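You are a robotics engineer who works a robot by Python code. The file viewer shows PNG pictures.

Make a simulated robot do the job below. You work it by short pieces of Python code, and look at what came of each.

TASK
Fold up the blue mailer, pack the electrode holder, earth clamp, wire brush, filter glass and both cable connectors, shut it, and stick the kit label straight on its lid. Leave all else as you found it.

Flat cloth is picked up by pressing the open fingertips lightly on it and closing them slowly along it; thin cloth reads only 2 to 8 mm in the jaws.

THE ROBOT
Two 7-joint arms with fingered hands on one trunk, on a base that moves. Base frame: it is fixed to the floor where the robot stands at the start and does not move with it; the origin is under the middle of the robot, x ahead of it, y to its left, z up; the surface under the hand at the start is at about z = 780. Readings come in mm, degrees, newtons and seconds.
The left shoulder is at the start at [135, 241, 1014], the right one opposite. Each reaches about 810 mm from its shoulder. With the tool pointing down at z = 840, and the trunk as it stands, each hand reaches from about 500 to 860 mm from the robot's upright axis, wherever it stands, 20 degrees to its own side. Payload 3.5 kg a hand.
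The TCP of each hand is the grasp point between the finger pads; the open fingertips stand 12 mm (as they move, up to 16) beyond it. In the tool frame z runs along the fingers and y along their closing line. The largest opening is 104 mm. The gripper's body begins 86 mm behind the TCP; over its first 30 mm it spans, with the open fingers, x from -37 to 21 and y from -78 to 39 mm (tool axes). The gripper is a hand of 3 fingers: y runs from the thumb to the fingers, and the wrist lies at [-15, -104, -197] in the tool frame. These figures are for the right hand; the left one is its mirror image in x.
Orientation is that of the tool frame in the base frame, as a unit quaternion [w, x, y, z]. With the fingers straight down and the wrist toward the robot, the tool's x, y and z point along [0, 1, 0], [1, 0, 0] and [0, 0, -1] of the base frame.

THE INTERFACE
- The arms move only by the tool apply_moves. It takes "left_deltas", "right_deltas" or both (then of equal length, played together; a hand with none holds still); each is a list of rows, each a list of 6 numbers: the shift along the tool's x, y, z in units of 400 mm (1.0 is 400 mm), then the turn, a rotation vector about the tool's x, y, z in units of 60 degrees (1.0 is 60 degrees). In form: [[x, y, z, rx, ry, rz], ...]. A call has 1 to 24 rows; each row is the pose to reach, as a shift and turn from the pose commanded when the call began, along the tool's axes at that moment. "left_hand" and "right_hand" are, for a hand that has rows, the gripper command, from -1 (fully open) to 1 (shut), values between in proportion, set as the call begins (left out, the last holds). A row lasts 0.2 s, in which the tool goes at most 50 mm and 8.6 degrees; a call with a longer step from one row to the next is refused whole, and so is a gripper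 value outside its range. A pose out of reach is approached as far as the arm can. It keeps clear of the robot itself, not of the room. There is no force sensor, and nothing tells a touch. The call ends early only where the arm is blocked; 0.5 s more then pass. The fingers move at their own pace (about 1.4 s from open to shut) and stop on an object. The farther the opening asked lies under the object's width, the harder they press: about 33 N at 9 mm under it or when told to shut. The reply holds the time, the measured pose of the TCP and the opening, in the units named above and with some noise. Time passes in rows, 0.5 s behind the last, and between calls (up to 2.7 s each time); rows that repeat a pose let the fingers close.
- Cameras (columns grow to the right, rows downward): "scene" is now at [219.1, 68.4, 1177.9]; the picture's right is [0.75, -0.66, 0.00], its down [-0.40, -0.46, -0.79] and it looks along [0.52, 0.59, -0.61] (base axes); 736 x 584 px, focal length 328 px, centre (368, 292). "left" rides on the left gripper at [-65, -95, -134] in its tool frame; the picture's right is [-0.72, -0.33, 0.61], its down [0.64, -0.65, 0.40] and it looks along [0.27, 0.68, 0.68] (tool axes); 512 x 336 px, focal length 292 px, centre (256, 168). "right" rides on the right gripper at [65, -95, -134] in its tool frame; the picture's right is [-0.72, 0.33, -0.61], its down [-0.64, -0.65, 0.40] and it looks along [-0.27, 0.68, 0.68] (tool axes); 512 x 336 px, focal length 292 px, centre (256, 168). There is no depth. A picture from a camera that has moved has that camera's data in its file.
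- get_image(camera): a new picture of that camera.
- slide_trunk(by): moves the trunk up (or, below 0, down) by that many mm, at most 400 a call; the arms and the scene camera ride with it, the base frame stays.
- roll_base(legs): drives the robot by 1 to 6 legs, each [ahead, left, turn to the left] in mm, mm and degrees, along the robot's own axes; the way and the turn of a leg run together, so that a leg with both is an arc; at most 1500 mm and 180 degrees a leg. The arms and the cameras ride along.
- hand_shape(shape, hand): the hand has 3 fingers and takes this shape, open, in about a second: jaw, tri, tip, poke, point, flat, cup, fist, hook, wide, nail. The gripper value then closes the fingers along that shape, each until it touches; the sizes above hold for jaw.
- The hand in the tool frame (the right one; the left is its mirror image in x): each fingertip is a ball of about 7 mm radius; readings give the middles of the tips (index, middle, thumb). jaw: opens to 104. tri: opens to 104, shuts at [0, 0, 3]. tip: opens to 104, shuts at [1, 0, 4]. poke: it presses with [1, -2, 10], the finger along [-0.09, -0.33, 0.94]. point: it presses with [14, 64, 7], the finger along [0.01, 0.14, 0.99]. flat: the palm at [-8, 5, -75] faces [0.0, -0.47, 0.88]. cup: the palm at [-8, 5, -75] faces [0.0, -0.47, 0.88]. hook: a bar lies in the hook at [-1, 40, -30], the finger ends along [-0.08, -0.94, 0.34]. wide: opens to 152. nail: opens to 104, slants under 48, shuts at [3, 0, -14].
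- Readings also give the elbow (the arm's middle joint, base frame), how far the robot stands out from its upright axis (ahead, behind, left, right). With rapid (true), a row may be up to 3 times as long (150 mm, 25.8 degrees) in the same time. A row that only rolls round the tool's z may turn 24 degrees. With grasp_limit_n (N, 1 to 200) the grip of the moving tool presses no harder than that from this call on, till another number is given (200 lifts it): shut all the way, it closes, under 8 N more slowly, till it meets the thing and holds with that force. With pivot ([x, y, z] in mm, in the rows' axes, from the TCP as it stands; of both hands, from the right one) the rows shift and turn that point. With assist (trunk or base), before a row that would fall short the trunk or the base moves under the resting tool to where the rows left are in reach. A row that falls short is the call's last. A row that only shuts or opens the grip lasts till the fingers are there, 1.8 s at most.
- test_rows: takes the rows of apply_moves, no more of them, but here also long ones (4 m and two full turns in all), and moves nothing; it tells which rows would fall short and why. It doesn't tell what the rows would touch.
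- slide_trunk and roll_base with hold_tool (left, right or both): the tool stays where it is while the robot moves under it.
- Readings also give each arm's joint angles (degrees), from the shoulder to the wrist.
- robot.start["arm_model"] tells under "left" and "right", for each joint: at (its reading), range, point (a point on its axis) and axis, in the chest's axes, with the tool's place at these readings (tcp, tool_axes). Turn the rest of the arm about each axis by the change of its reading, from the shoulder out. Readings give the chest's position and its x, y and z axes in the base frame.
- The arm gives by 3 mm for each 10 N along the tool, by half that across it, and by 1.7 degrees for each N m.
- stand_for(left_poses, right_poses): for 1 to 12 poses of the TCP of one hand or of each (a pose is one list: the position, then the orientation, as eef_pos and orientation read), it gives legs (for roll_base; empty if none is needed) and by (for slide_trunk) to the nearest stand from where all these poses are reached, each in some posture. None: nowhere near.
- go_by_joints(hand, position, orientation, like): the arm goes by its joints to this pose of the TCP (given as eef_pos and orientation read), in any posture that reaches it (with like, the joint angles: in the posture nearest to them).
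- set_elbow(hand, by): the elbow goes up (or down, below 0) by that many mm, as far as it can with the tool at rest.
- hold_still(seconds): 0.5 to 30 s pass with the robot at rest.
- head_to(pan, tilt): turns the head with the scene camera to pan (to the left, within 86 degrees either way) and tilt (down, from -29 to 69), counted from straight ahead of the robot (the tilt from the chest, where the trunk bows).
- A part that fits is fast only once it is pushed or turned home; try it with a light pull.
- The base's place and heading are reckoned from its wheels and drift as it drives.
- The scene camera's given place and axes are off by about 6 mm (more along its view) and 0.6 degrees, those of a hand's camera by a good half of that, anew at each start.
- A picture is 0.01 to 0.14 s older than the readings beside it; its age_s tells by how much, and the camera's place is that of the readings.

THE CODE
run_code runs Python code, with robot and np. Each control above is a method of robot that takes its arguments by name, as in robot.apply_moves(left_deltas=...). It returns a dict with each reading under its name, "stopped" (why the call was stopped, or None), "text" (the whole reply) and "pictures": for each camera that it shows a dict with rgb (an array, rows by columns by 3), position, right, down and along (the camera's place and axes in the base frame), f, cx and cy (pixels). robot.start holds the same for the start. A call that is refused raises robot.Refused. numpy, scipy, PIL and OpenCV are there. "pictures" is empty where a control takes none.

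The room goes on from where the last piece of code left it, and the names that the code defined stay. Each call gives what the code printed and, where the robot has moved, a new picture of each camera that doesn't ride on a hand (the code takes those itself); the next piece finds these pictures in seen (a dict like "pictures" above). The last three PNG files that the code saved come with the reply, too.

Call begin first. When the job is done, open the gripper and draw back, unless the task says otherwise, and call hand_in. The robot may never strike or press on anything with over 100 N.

Request:
begin()

```text
The code runs in /workdir/runs/start0.
time: 0.0
left_eef_pos: [365.1, 434.0, 1070.4]
left_orientation: [0.0, 0.707, 0.707, 0.0]
left_gripper_width: 103.4
left_shape: jaw
left_fingertips: [[-6.6, 58.1, 2.5], [10.7, 59.2, 3.8], [0.1, -59.3, 1.8]]
left_joint angles: [26.0, 87.7, 57.2, 117.3, 101.5, -115.2, 28.2]
left_elbow: [147.4, 544.1, 1026.9]
right_eef_pos: [537.7, 21.3, 1075.6]
right_orientation: [0.0, 0.707, 0.707, 0.0]
right_gripper_width: 103.5
right_shape: jaw
right_fingertips: [[6.0, 59.2, 3.0], [-11.3, 59.2, 3.8], [-0.3, -59.2, 2.5]]
right_joint angles: [127.6, 2.8, -60.6, 85.1, 67.3, -115.2, 72.4]
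right_elbow: [413.4, -229.0, 1125.9]
trunk travel left (down, up): [-115.0, 639.0]
robot x, y, heading: [2.6, -0.2, 0.3]
stands out: [614.0, 240.0, 605.0, 306.0]
chest position: [116.0, 0.1, 1020.6]
chest axes: [[0.947, 0.0, -0.3211], [0.0, 1.0, 0.0], [0.3211, 0.0, 0.947]]
head pan, tilt: [48.6, 37.7]
at 0 s; pictures: scene
```

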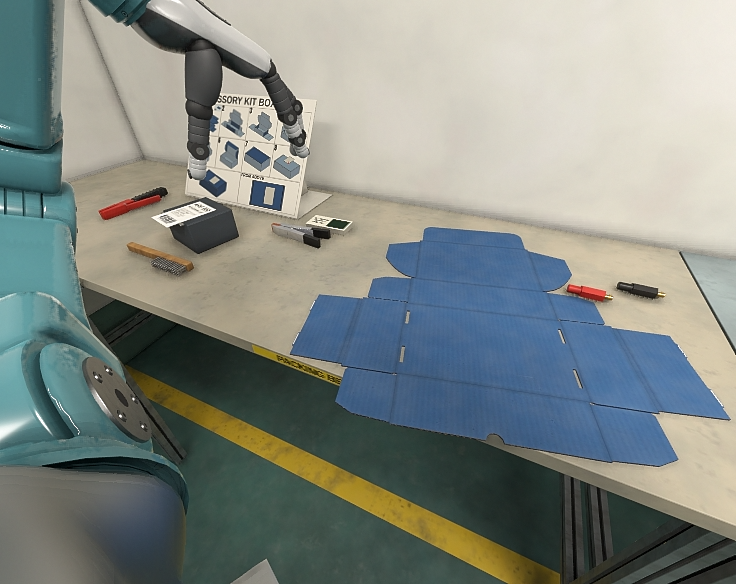

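```python
import json, os
from PIL import Image
s=robot.start
for k,v in s.items():
    if k not in('pictures','text'): print(k, v)
print(os.getcwd(), os.listdir('.'))
def save(p,name,scale=1):
    im=Image.fromarray(p['rgb'])
    if scale!=1: im=im.resize((int(im.width*scale),int(im.height*scale)),Image.LANCZOS)
    im.save(name)
for c in ['scene','left','right']:
    r=robot.get_image(camera=c)
    p=r['pictures'][c]
    print({k:v for k,v in p.items() if k!='rgb'})
    save(p,c+'.png',2)
print(r['text'])
```

```text
stopped None
time 0.0
left_eef_pos [365.1, 434.0, 1070.4]
left_orientation [0.0, 0.707, 0.707, 0.0]
left_gripper_width 103.4
left_shape jaw
left_fingertips [[-6.6, 58.1, 2.5], [10.7, 59.2, 3.8], [0.1, -59.3, 1.8]]
left_joint angles [26.0, 87.7, 57.2, 117.3, 101.5, -115.2, 28.2]
left_elbow [147.4, 544.1, 1026.9]
right_eef_pos [537.7, 21.3, 1075.6]
right_orientation [0.0, 0.707, 0.707, 0.0]
right_gripper_width 103.5
right_shape jaw
right_fingertips [[6.0, 59.2, 3.0], [-11.3, 59.2, 3.8], [-0.3, -59.2, 2.5]]
right_joint angles [127.6, 2.8, -60.6, 85.1, 67.3, -115.2, 72.4]
right_elbow [413.4, -229.0, 1125.9]
trunk travel left (down, up) [-115.0, 639.0]
robot x, y, heading [2.6, -0.2, 0.3]
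stands out [614.0, 240.0, 605.0, 306.0]
chest position [116.0, 0.1, 1020.6]
chest axes [[0.947, 0.0, -0.3211], [0.0, 1.0, 0.0], [0.3211, 0.0, 0.947]]
head pan, tilt [48.6, 37.7]
arm_model {'left': {'at': [25.95, 87.72, 57.24, 117.25, 101.49, -115.17, 28.21], 'range': [[-66.0, 170.0], [-23.0, 147.0], [-147.0, 147.0], [2.0, 144.0], [-164.0, 164.0], [-115.0, 115.0], [-172.0, 172.0]], 'point': [[20.0, 173.5, 0.0], [20.0, 240.5, 0.0], [21.6, 330.9, -3.2], [28.7, 542.8, 17.7], [39.4, 530.7, 109.9], [57.8, 449.7, 280.0], [103.3, 449.7, 249.1]], 'axis': [[0.0, -1.0, 0.0], [0.8992, 0.0, 0.4376], [-0.0174, -0.9992, 0.0357], [0.9928, -0.0215, -0.1181], [-0.0976, 0.4279, -0.8986], [-0.2662, -0.8812, -0.3907], [-0.8264, 0.0, 0.5631]], 'slides': [False, False, False, False, False, False, False], 'tcp': [220.1, 434.6, 126.8], 'tool_axes': [[0.0, 1.0, 0.0], [0.947, -0.0001, 0.3211], [0.3211, 0.0, -0.947]]}, 'right': {'at': [127.57, 2.8, -60.6, 85.07, 67.34, -115.17, 72.37], 'range': [[-66.0, 170.0], [-23.0, 147.0], [-147.0, 147.0], [2.0, 144.0], [-164.0, 164.0], [-115.0, 115.0], [-172.0, 172.0]], 'point': [[20.0, -173.5, 0.0], [20.0, -240.5, 0.0], [91.6, -244.9, 55.1], [251.1, -230.3, 195.6], [256.9, -156.9, 253.5], [219.7, 6.4, 341.7], [265.1, 6.4, 310.7]], 'axis': [[0.0, -1.0, 0.0], [0.6098, 0.0, -0.7926], [0.7916, -0.0488, 0.609], [-0.5503, -0.4902, 0.6759], [-0.1966, 0.8628, 0.4657], [0.5369, -0.3027, 0.7875], [0.8262, -0.0005, -0.5634]], 'slides': [False, False, False, False, False, False, False], 'tcp': [381.9, 21.4, 188.3], 'tool_axes': [[0.0004, 1.0, -0.0004], [0.9472, -0.0002, 0.3207], [0.3207, -0.0004, -0.9472]]}}
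/workdir/runs/start0 ['now.json', '.link', '.new', '.mark', '.shown', 'printed.txt', 'pics']
{'position': array([ 219.1,   68.4, 1177.9]), 'right': array([ 0.7504, -0.661 ,  0.    ]), 'down': array([-0.404 , -0.4586, -0.7915]), 'along': array([ 0.5232,  0.5939, -0.6112]), 'f': 327.8, 'cx': 368.0, 'cy': 292.0, 'age_s': 0.038}
{'position': array([ 269.5,  370.1, 1204.6]), 'right': array([-0.3251, -0.7194, -0.6137]), 'down': array([-0.653 ,  0.6402, -0.4046]), 'along': array([ 0.684 ,  0.2692, -0.678 ]), 'f': 292.5, 'cx': 256.0, 'cy': 168.0, 'age_s': 0.045}
{'position': array([ 443.3,   87.3, 1210.2]), 'right': array([ 0.3266, -0.719 ,  0.6135]), 'down': array([-0.6533, -0.6408, -0.4032]), 'along': array([ 0.683 , -0.269 , -0.6789]), 'f': 292.5, 'cx': 256.0, 'cy': 168.0, 'age_s': 0.031}
taken
at 0 s; pictures: scene.png, left.png, right.png
```

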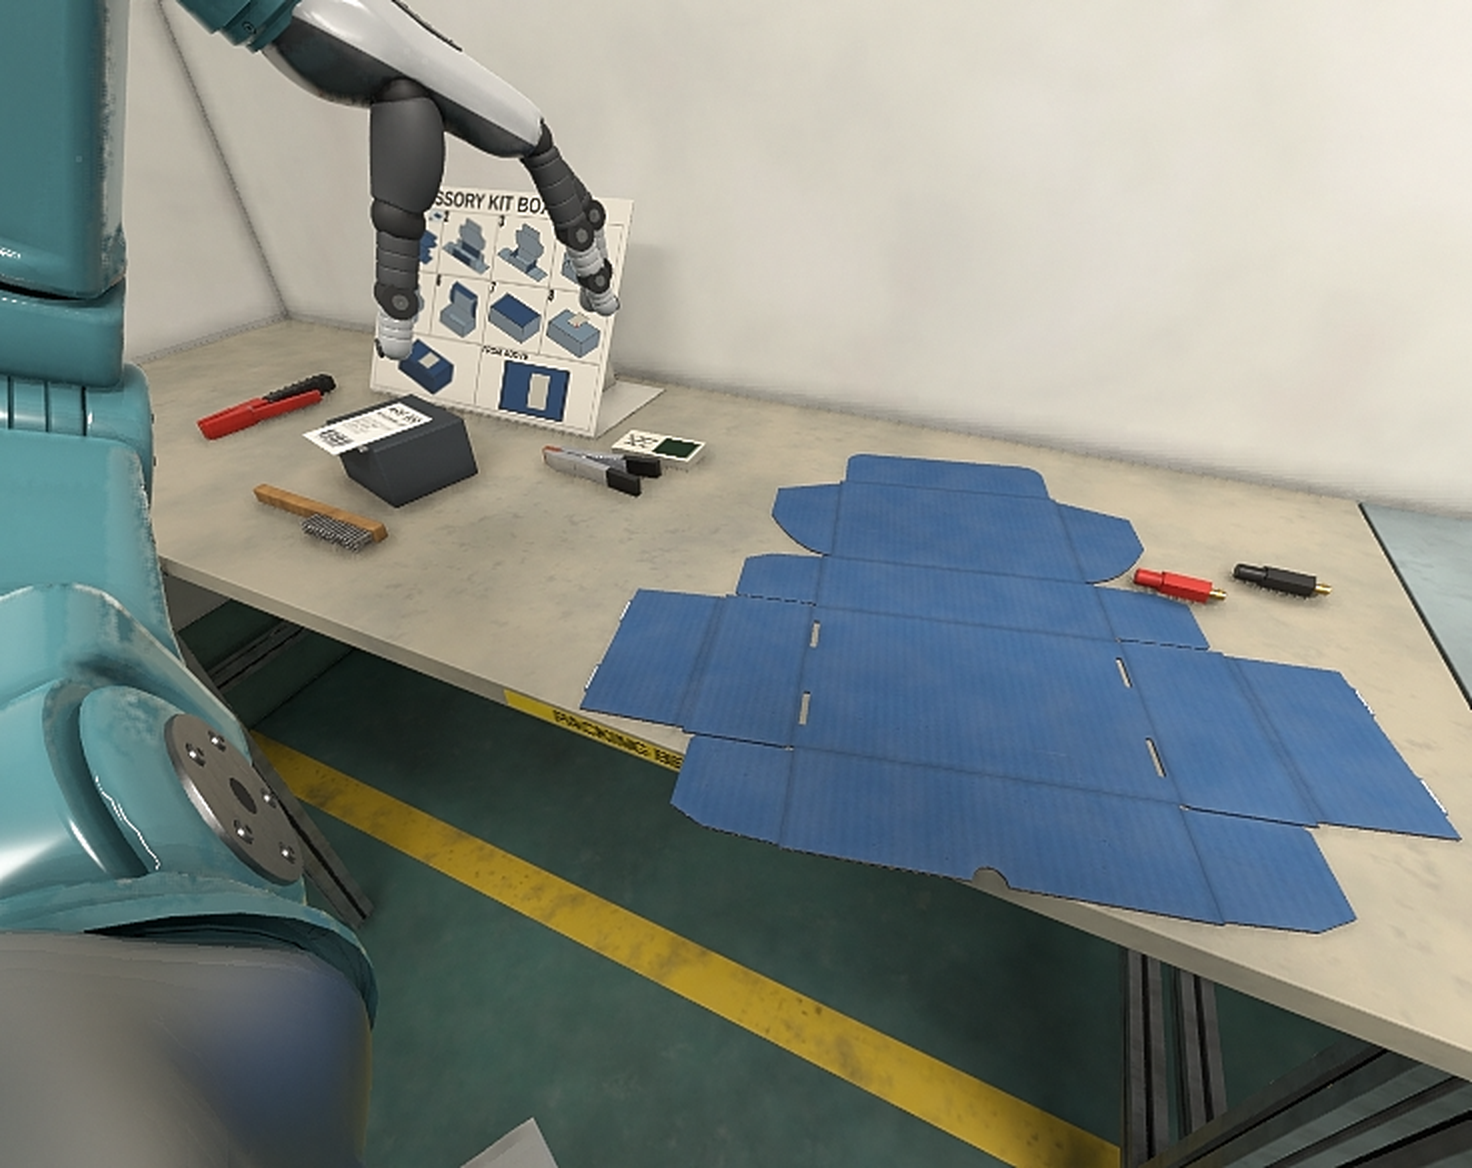

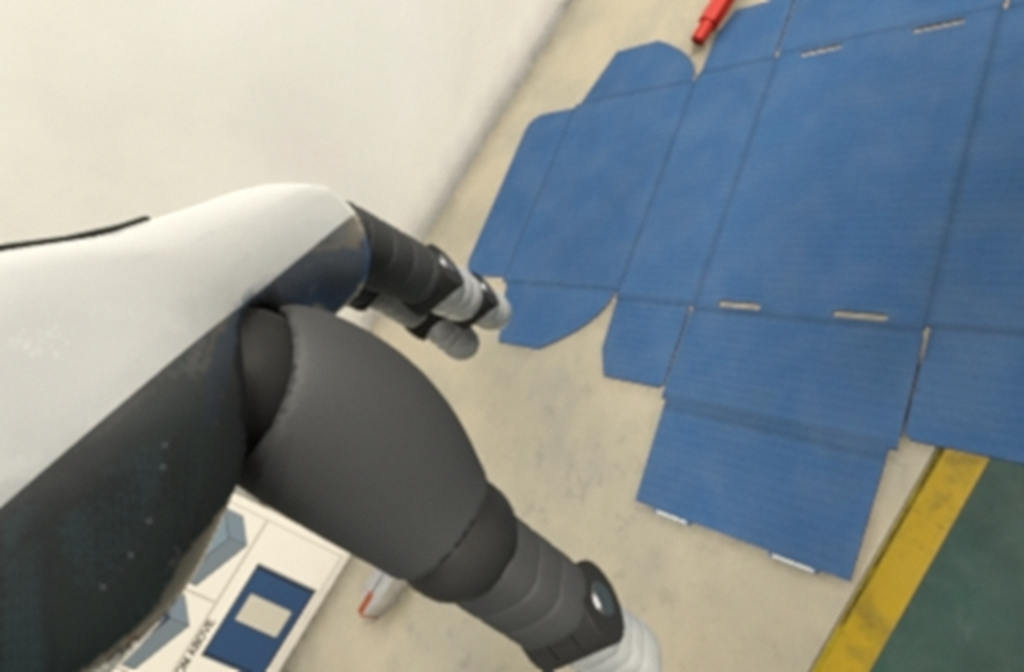

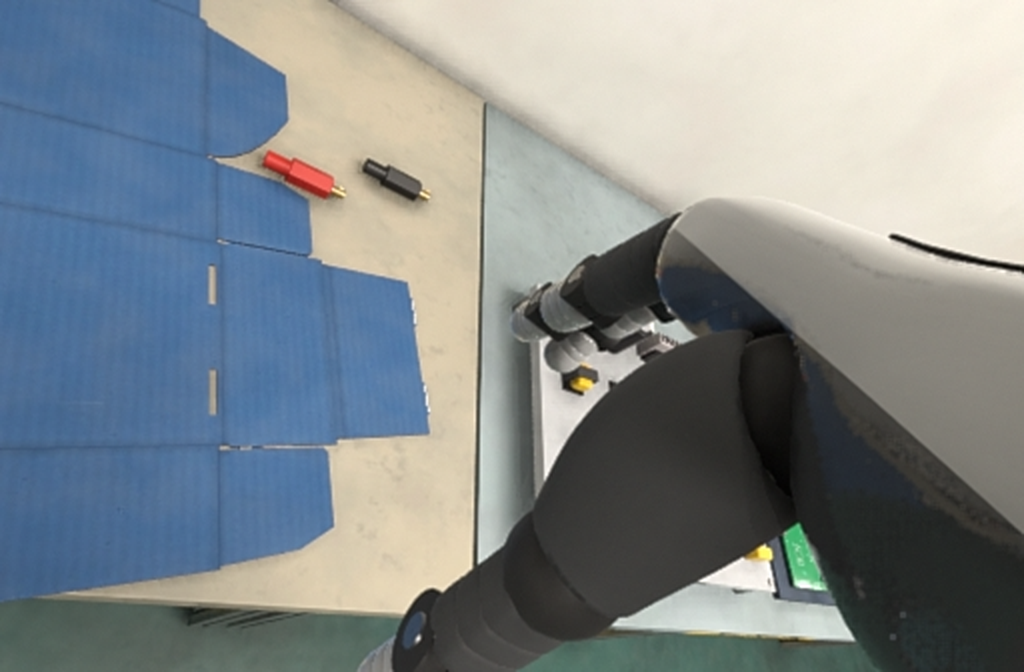

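```python
import cv2, time
from scipy.spatial.transform import Rotation as Rot
def ray(p,u,v):
    d=np.array(p['along'])+np.array(p['right'])*(u-p['cx'])/p['f']+np.array(p['down'])*(v-p['cy'])/p['f']
    return np.array(p['position'],float), d/np.linalg.norm(d)
def bp(p,u,v,z=780):
    o,d=ray(p,u,v); return o+d*(z-o[2])/d[2]
def proj(p,X):
    X=np.asarray(X,float)-np.array(p['position'])
    a=X@np.array(p['along'])
    return np.stack([p['cx']+p['f']*(X@np.array(p['right']))/a, p['cy']+p['f']*(X@np.array(p['down']))/a],-1)
def tri(obs):
    A=np.zeros((3,3));b=np.zeros(3)
    for p,u,v in obs:
        o,d=ray(p,u,v);M=np.eye(3)-np.outer(d,d);A+=M;b+=M@o
    X=np.linalg.solve(A,b)
    res=[np.linalg.norm(np.cross(X-ray(p,u,v)[0],ray(p,u,v)[1])) for p,u,v in obs]
    return X,np.round(res,1)
def ortho(p,xr,yr,z=780,s=1.5,name=None,grid=50):
    # image: up = +x, left = +y
    xs=np.arange(xr[1],xr[0],-1/s); ys=np.arange(yr[1],yr[0],-1/s)
    X,Y=np.meshgrid(xs,ys,indexing='ij')
    P=np.stack([X,Y,np.full_like(X,z)],-1)
    uv=proj(p,P).astype(np.float32)
    a=(P-np.array(p['position']))@np.array(p['along'])
    im=cv2.remap(p['rgb'],uv[...,0],uv[...,1],cv2.INTER_CUBIC)
    im[a<=0]=0
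    im=np.ascontiguousarray(im)
    if grid:
        ov=im.copy()
        for x in range(int(np.ceil(xr[0]/grid))*grid,int(xr[1])+1,grid):
            r=int(round((xr[1]-x)*s)); cv2.line(ov,(0,r),(im.shape[1],r),(255,255,0),1); cv2.putText(im,str(x),(2,r-2),0,0.45,(255,0,255),1);cv2.putText(ov,str(x),(2,r-2),0,0.45,(255,0,255),1)
        for y in range(int(np.ceil(yr[0]/grid))*grid,int(yr[1])+1,grid):
            c=int(round((yr[1]-y)*s)); cv2.line(ov,(c,0),(c,im.shape[0]),(255,255,0),1); cv2.putText(im,str(y),(c+2,12),0,0.45,(255,0,255),1);cv2.putText(ov,str(y),(c+2,12),0,0.45,(255,0,255),1)
        im=cv2.addWeighted(im,0.7,ov,0.3,0)
    if name: Image.fromarray(im).save(name)
    return im
def pic(c):
    return robot.get_image(camera=c)['pictures'][c]
def crop(p,box,name,scale=4):
    im=Image.fromarray(p['rgb']).crop(box); im.resize((int(im.width*scale),int(im.height*scale)),Image.LANCZOS).save(name)
S0=pic('scene')
ortho(S0,(200,1000),(-150,1200),s=1.1,name='o.png')
r=robot.head_to(pan=0,tilt=35); S1=r['pictures'].get('scene') or pic('scene'); save(S1,'a.png',1.5)
r=robot.head_to(pan=80,tilt=25); S2=pic('scene'); save(S2,'b.png',1.5)
print(r['text'])
```

```text
time: 3.5
left_eef_pos: [365.1, 434.0, 1070.3]
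left_orientation: [0.0, 0.707, 0.707, 0.0]
left_gripper_width: 103.4
left_shape: jaw
left_fingertips: [[-6.6, 58.1, 2.5], [10.7, 59.2, 3.8], [0.1, -59.3, 1.8]]
left_joint angles: [26.0, 87.7, 57.2, 117.3, 101.5, -115.2, 28.2]
left_elbow: [147.4, 544.1, 1026.9]
right_eef_pos: [537.7, 21.3, 1075.6]
right_orientation: [0.0, 0.707, 0.707, 0.0]
right_gripper_width: 103.5
right_shape: jaw
right_fingertips: [[6.0, 59.2, 3.0], [-11.3, 59.2, 3.8], [-0.3, -59.2, 2.5]]
right_joint angles: [127.6, 2.8, -60.6, 85.1, 67.3, -115.2, 72.4]
right_elbow: [413.4, -229.0, 1125.9]
trunk travel left (down, up): [-115.0, 639.0]
robot x, y, heading: [2.6, -0.2, 0.3]
stands out: [614.0, 240.0, 605.0, 306.0]
chest position: [116.0, 0.1, 1020.6]
chest axes: [[0.947, 0.0, -0.3211], [0.0, 1.0, 0.0], [0.3211, 0.0, 0.947]]
head pan, tilt: [79.9, 24.9]
at 4 s; pictures: scene, o.png, a.png, b.png
```

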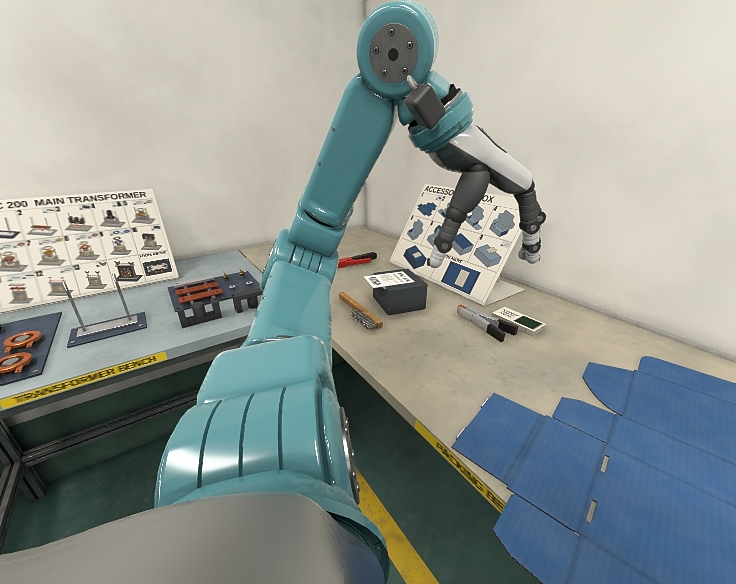

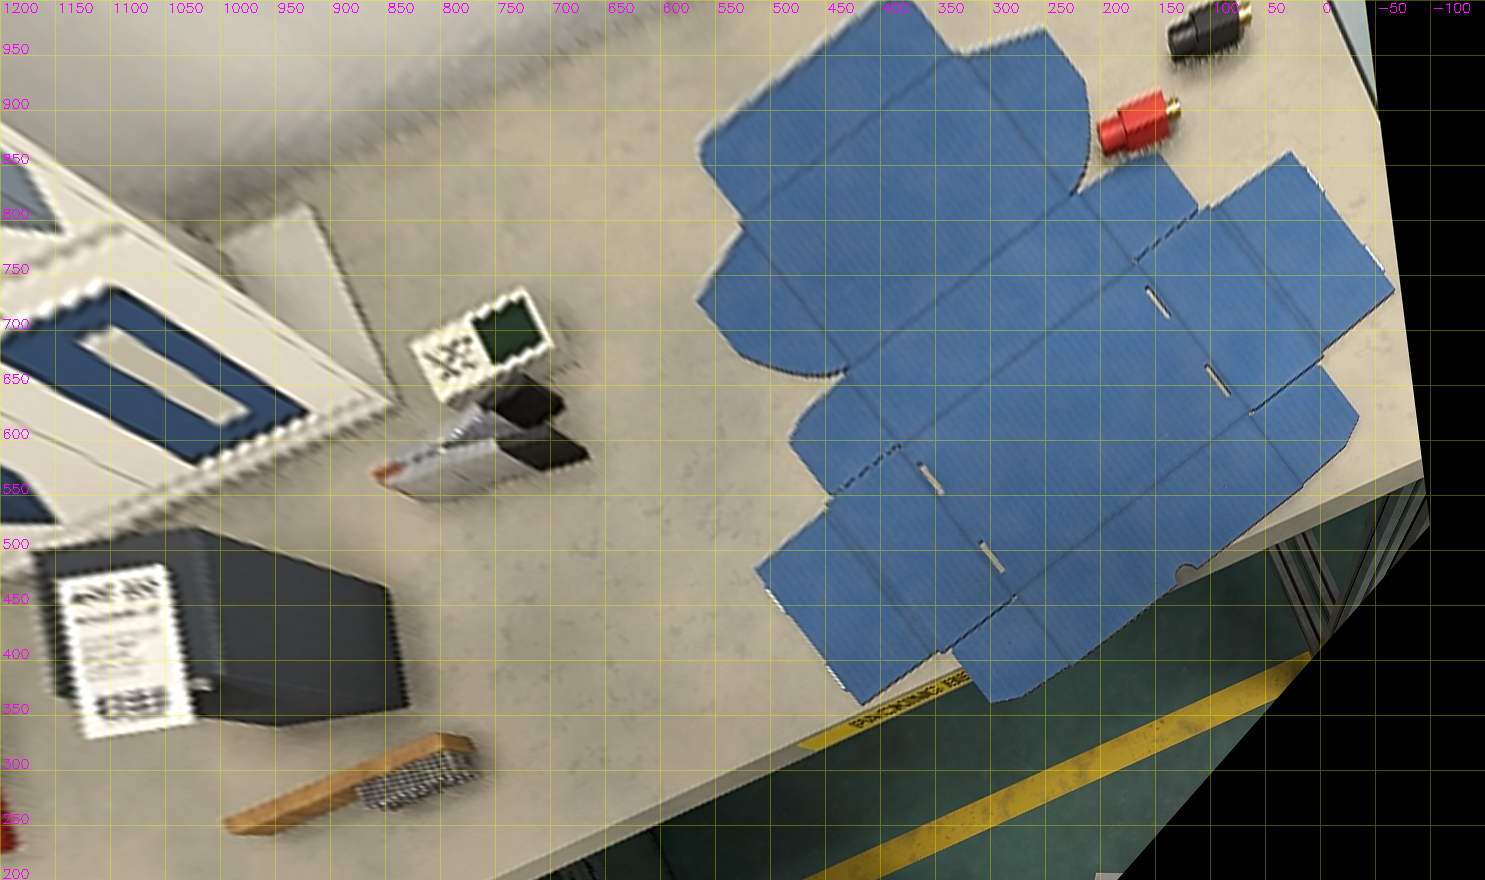

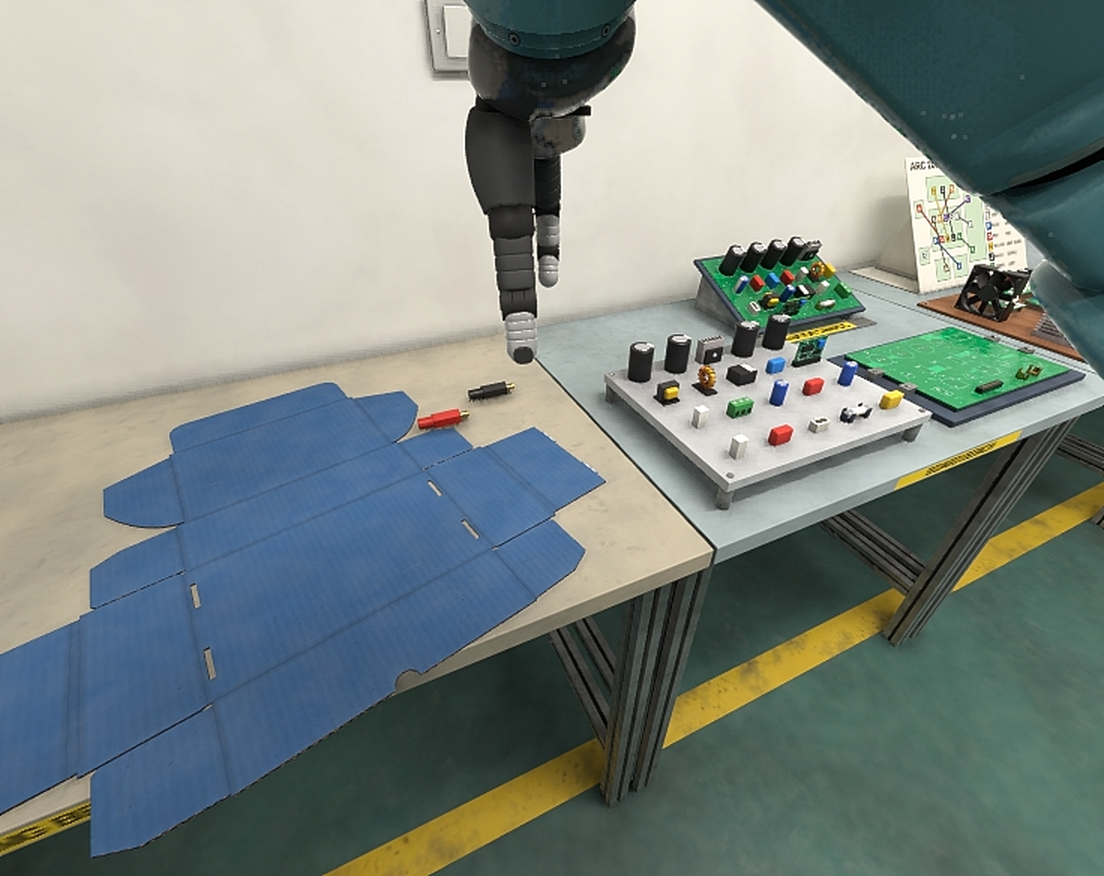

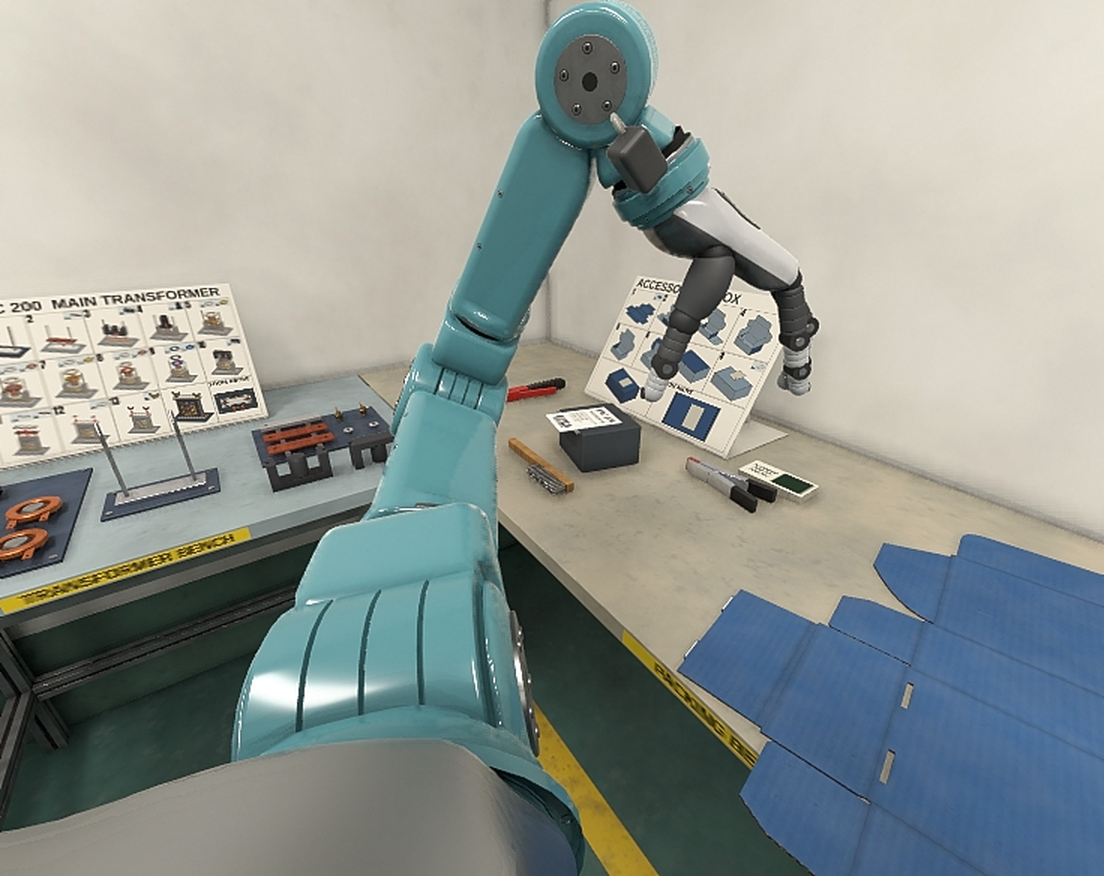

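```python
from scipy.spatial.transform import Slerp
def q2R(q): return Rot.from_quat([q[1],q[2],q[3],q[0]]).as_matrix()
def R2q(R):
    q=Rot.from_matrix(R).as_quat(); return [float(q[3]),float(q[0]),float(q[1]),float(q[2])]
ST={'last':r}
CMD={}
def upd(r,sync=False):
    ST['last']=r
    if sync:
        for h in('left','right'): CMD[h]=meas(h)
    return r
def meas(h):
    r=ST['last']; return np.array(r[h+'_eef_pos'],float),q2R(r[h+'_orientation'])
upd(r,True)
def brief(r=None):
    r=r or ST['last']
    out=f"t={r['time']} stop={r['stopped']} base={r['robot x, y, heading']}"
    for h in('left','right'):
        out+=f"\n {h}: {r[h+'_eef_pos']} q={r[h+'_orientation']} w={r[h+'_gripper_width']} {r[h+'_shape']} j={r[h+'_joint angles']} el={r[h+'_elbow']}"
    print(out)
def interp(P0,P1,n):
    sl=Slerp([0,1],Rot.from_matrix([P0[1],P1[1]]))
    return [(P0[0]+(P1[0]-P0[0])*t, sl(t).as_matrix()) for t in np.arange(1,n+1)/n]
def nsteps(P0,P1,mm,deg):
    a=np.degrees(np.linalg.norm(Rot.from_matrix(P0[1].T@P1[1]).as_rotvec()))
    return max(1,int(np.ceil(max(np.linalg.norm(P1[0]-P0[0])/mm,a/deg))))
def rows(P0,poses):
    return [list(map(float,np.r_[P0[1].T@(p-P0[0])/400, np.degrees(Rot.from_matrix(P0[1].T@R).as_rotvec())/60])) for p,R in poses]
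def play(paths,grip=None,**kw):
    # paths: {hand:[poses]} equal length
    n=len(next(iter(paths.values())))
    for i in range(0,n,24):
        a={}
        for h,ps in paths.items():
            a[h+'_deltas']=rows(CMD[h],ps[i:i+24])
            if grip and h in grip and i==0: a[h+'_hand']=grip[h]
        r=upd(robot.apply_moves(**a,**kw))
        for h,ps in paths.items(): CMD[h]=ps[i:i+24][-1]
        if r['stopped']:
            print('STOPPED',r['stopped']); print(r['text'][:600])
            for h in paths: CMD[h]=meas(h)
            return r
    return r
def move(h,pos=None,R=None,mm=40,deg=8,grip=None,**kw):
    P0=CMD[h];P1=(np.array(P0[0] if pos is None else pos,float),P0[1] if R is None else R)
    return play({h:interp(P0,P1,nsteps(P0,P1,mm,deg))},None if grip is None else {h:grip},**kw)
r=move('left',[365,330,1180]); brief()
r=upd(robot.head_to(pan=65,tilt=20)); S=pic('scene'); save(S,'a.png',1.5)
print(robot.test_rows(left_deltas=[[0,0,0.3,0,0,0]])['text'])
```

```text
t=4.8 stop=None base=[2.6, -0.2, 0.3]
 left: [365.5, 329.6, 1179.8] q=[-0.001, 0.707, 0.707, 0.0] w=103.4 jaw j=[24.0, 118.0, 58.5, 105.2, 119.8, -104.5, 39.6] el=[134.5, 495.7, 1177.9]
 right: [537.7, 21.5, 1075.5] q=[0.001, 0.707, 0.707, -0.001] w=103.5 jaw j=[127.6, 2.8, -60.6, 85.1, 67.3, -115.2, 72.4] el=[413.4, -229.0, 1125.9]
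every row is in reach
left fingertips at the last pose, as now bent (base frame): [[423.0, 325.0, 1057.0], [424.0, 342.0, 1056.0], [306.0, 331.0, 1058.0]]
at 6 s; pictures: scene, a.png
```

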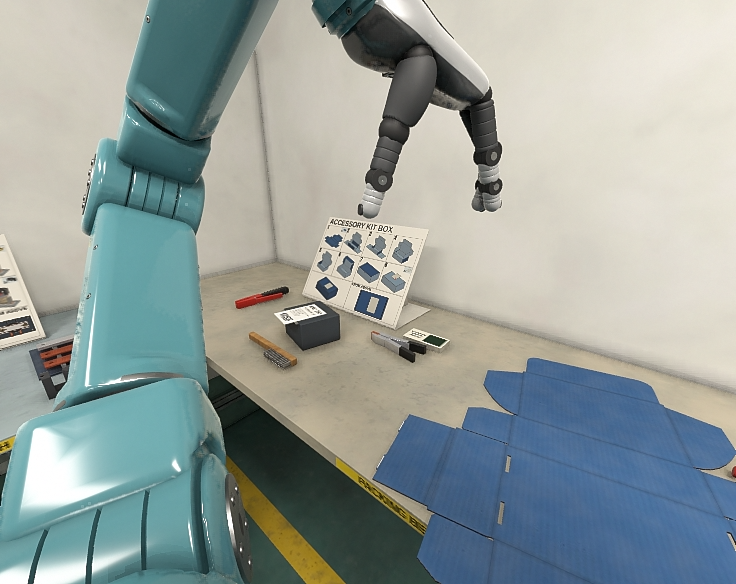

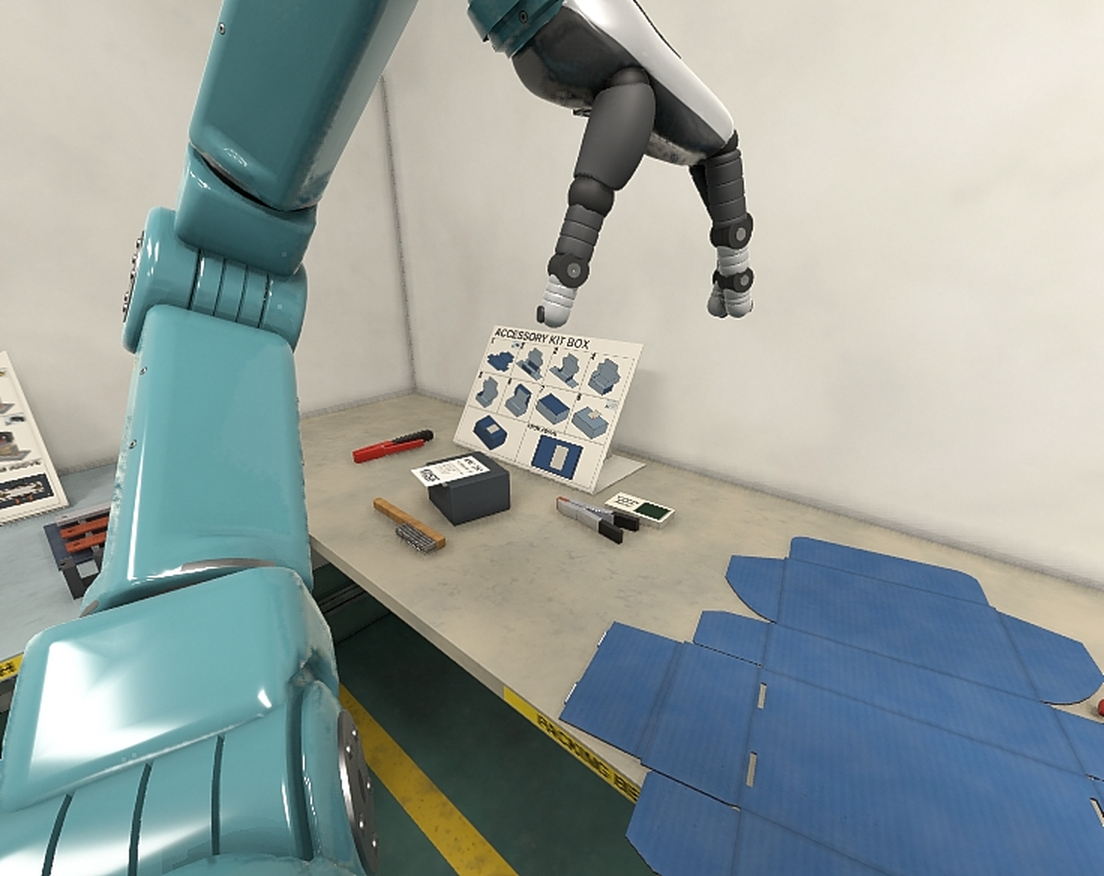

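```python
th=np.radians(23.7); U=np.array([np.cos(th),np.sin(th),0]);V=np.array([-np.sin(th),np.cos(th),0])
def uv(X): return np.round([X@U,X@V,X[2]],0)
for a in [(0,395),(165,351),(250,325),(240,251),(365,228),(415,420),(335,345),(700,345)]:
    print(a,uv(bp(S2,*a)))
for a in [(240,305),(288,290),(250,336),(295,362),(302,295),(396,329),(275,260)]:
    print(a,uv(bp(S,*a)))
for a in [(475,365),(356,238),(300,420+8)]:
    print(a,uv(bp(S1,*a)))
r=upd(robot.head_to(pan=86,tilt=60)); save(pic('scene'),'a.png',1.2)
r=upd(robot.head_to(pan=0,tilt=69)); save(pic('scene'),'b.png',1.2)
```

```text
(0, 395) [-98. 770. 780.]
(165, 351) [162. 760. 780.]
(250, 325) [348. 768. 780.]
(240, 251) [ 485. 1399.  780.]
(365, 228) [1132. 1438.  780.]
(415, 420) [487. 308. 780.]
(335, 345) [482. 573. 780.]
(700, 345) [1165.  116.  780.]
(240, 305) [ 712. 1024.  780.]
(288, 290) [ 913. 1029.  780.]
(250, 336) [615. 789. 780.]
(295, 362) [616. 586. 780.]
(302, 295) [915. 943. 780.]
(396, 329) [919. 510. 780.]
(275, 260) [1148. 1469.  780.]
(475, 365) [ 497. -408.  780.]
(356, 238) [1010. -406.  780.]
(300, 428) [ 501. -120.  780.]
at 9 s; pictures: scene, a.png, b.png
```

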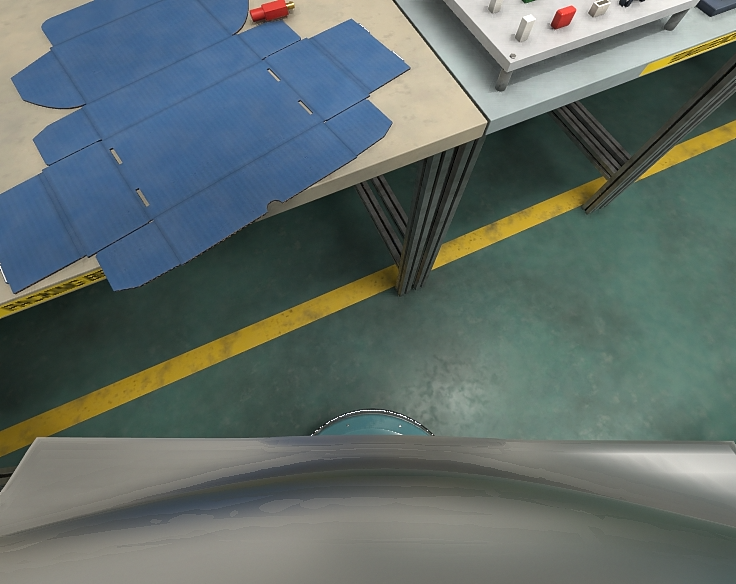

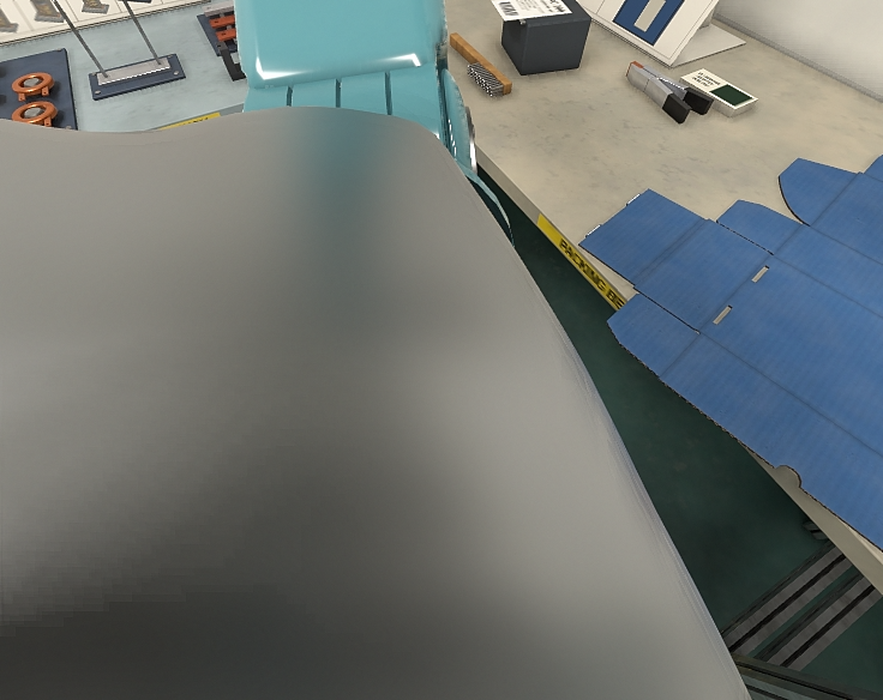

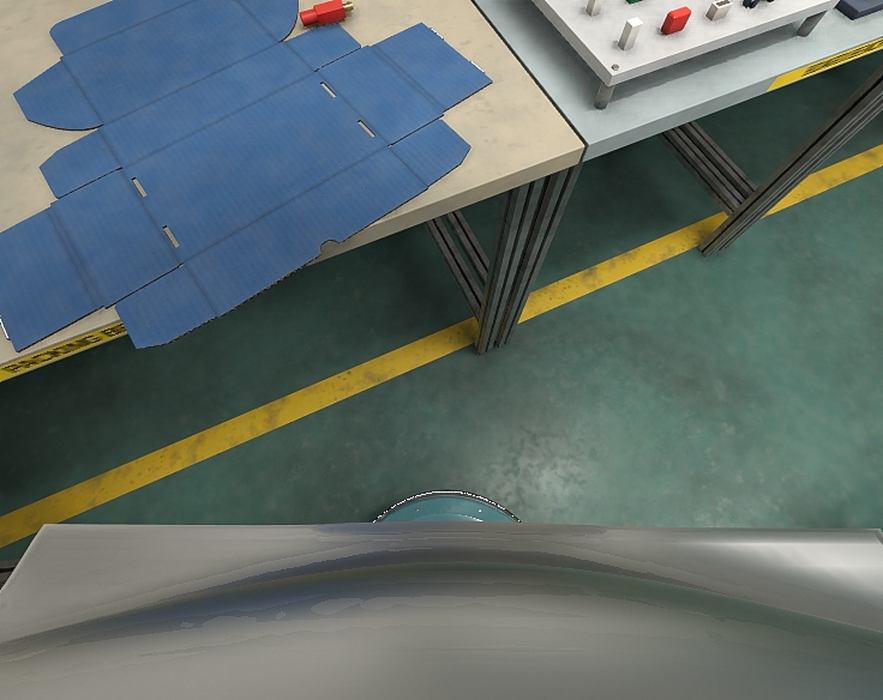

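```python
r=upd(robot.roll_base(legs=[[0,0,23.4],[130,380,0]]),True); brief()
r=upd(robot.head_to(pan=25,tilt=15)); S=pic('scene'); save(S,'a.png',1.5)
print(r['stands out'], S['position'])
```

```text
t=13.4 stop=None base=[-31.7, 400.5, 23.4]
 left: [168.8, 848.6, 1179.1] q=[0.0, 0.549, 0.836, 0.0] w=103.4 jaw j=[24.0, 117.8, 58.5, 105.3, 119.7, -104.4, 39.6] el=[-104.1, 907.3, 1176.2]
 right: [450.2, 634.4, 1076.0] q=[-0.001, 0.549, 0.836, -0.001] w=103.5 jaw j=[127.6, 2.8, -60.6, 85.1, 67.3, -115.2, 72.4] el=[437.4, 356.9, 1122.3]
[614.0, 240.0, 569.0, 306.0] [ 176.7  537.9 1215.9]
at 15 s; pictures: scene, a.png
```

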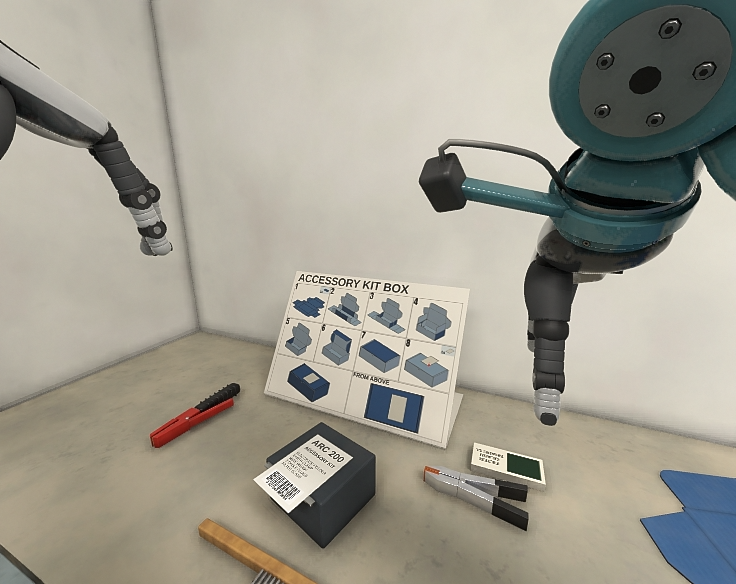

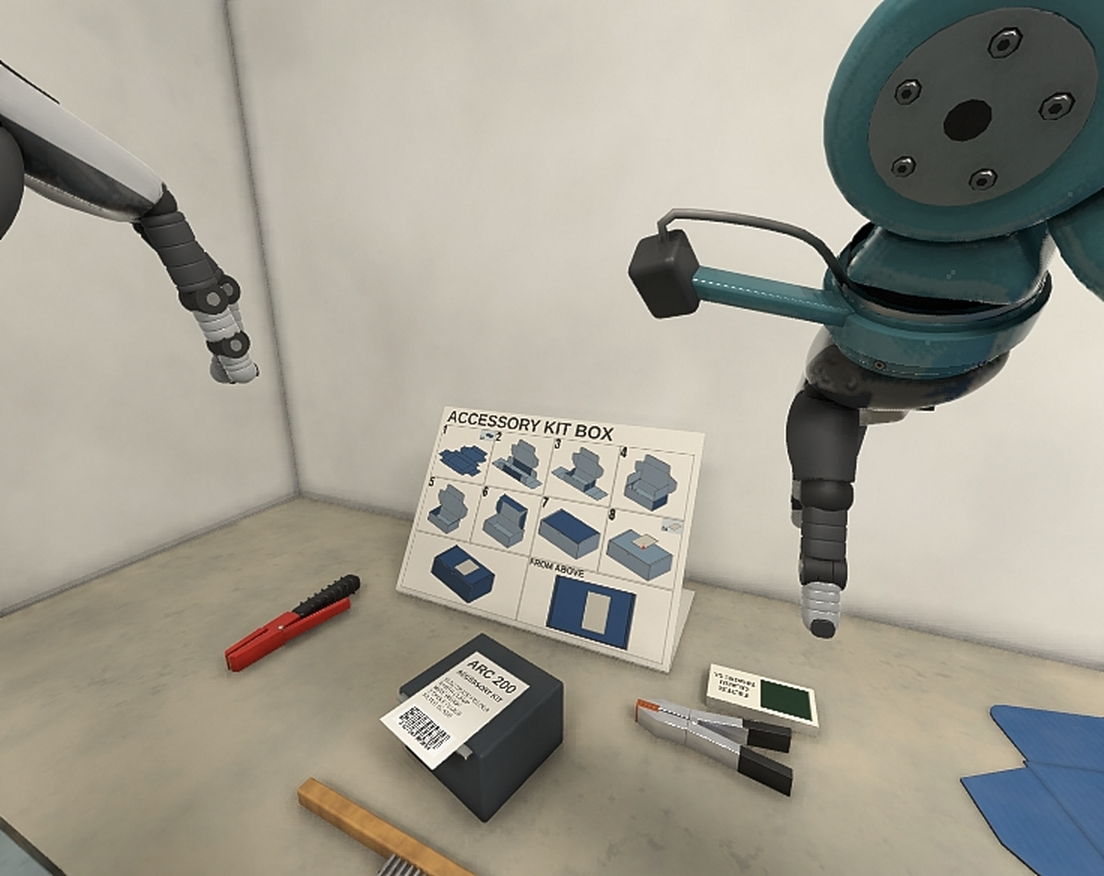

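```python
src=np.float32([[296,270],[470,288],[446,448],[264,394]])
def warp(p,src,w,h,name):
    M=cv2.getPerspectiveTransform(np.float32(src),np.float32([[0,0],[w,0],[w,h],[0,h]]))
    im=cv2.warpPerspective(p['rgb'],M,(w,h),flags=cv2.INTER_CUBIC); Image.fromarray(im).save(name); return im
acc=np.mean([pic('scene')['rgb'].astype(float) for i in range(4)],0).astype(np.uint8)
warp({'rgb':acc},src,1400,1000,'a.png')
r=upd(robot.head_to(pan=20,tilt=40)); SP=pic('scene'); save(SP,'b.png',2)
```

```text
at 16 s; pictures: scene, a.png, b.png
```

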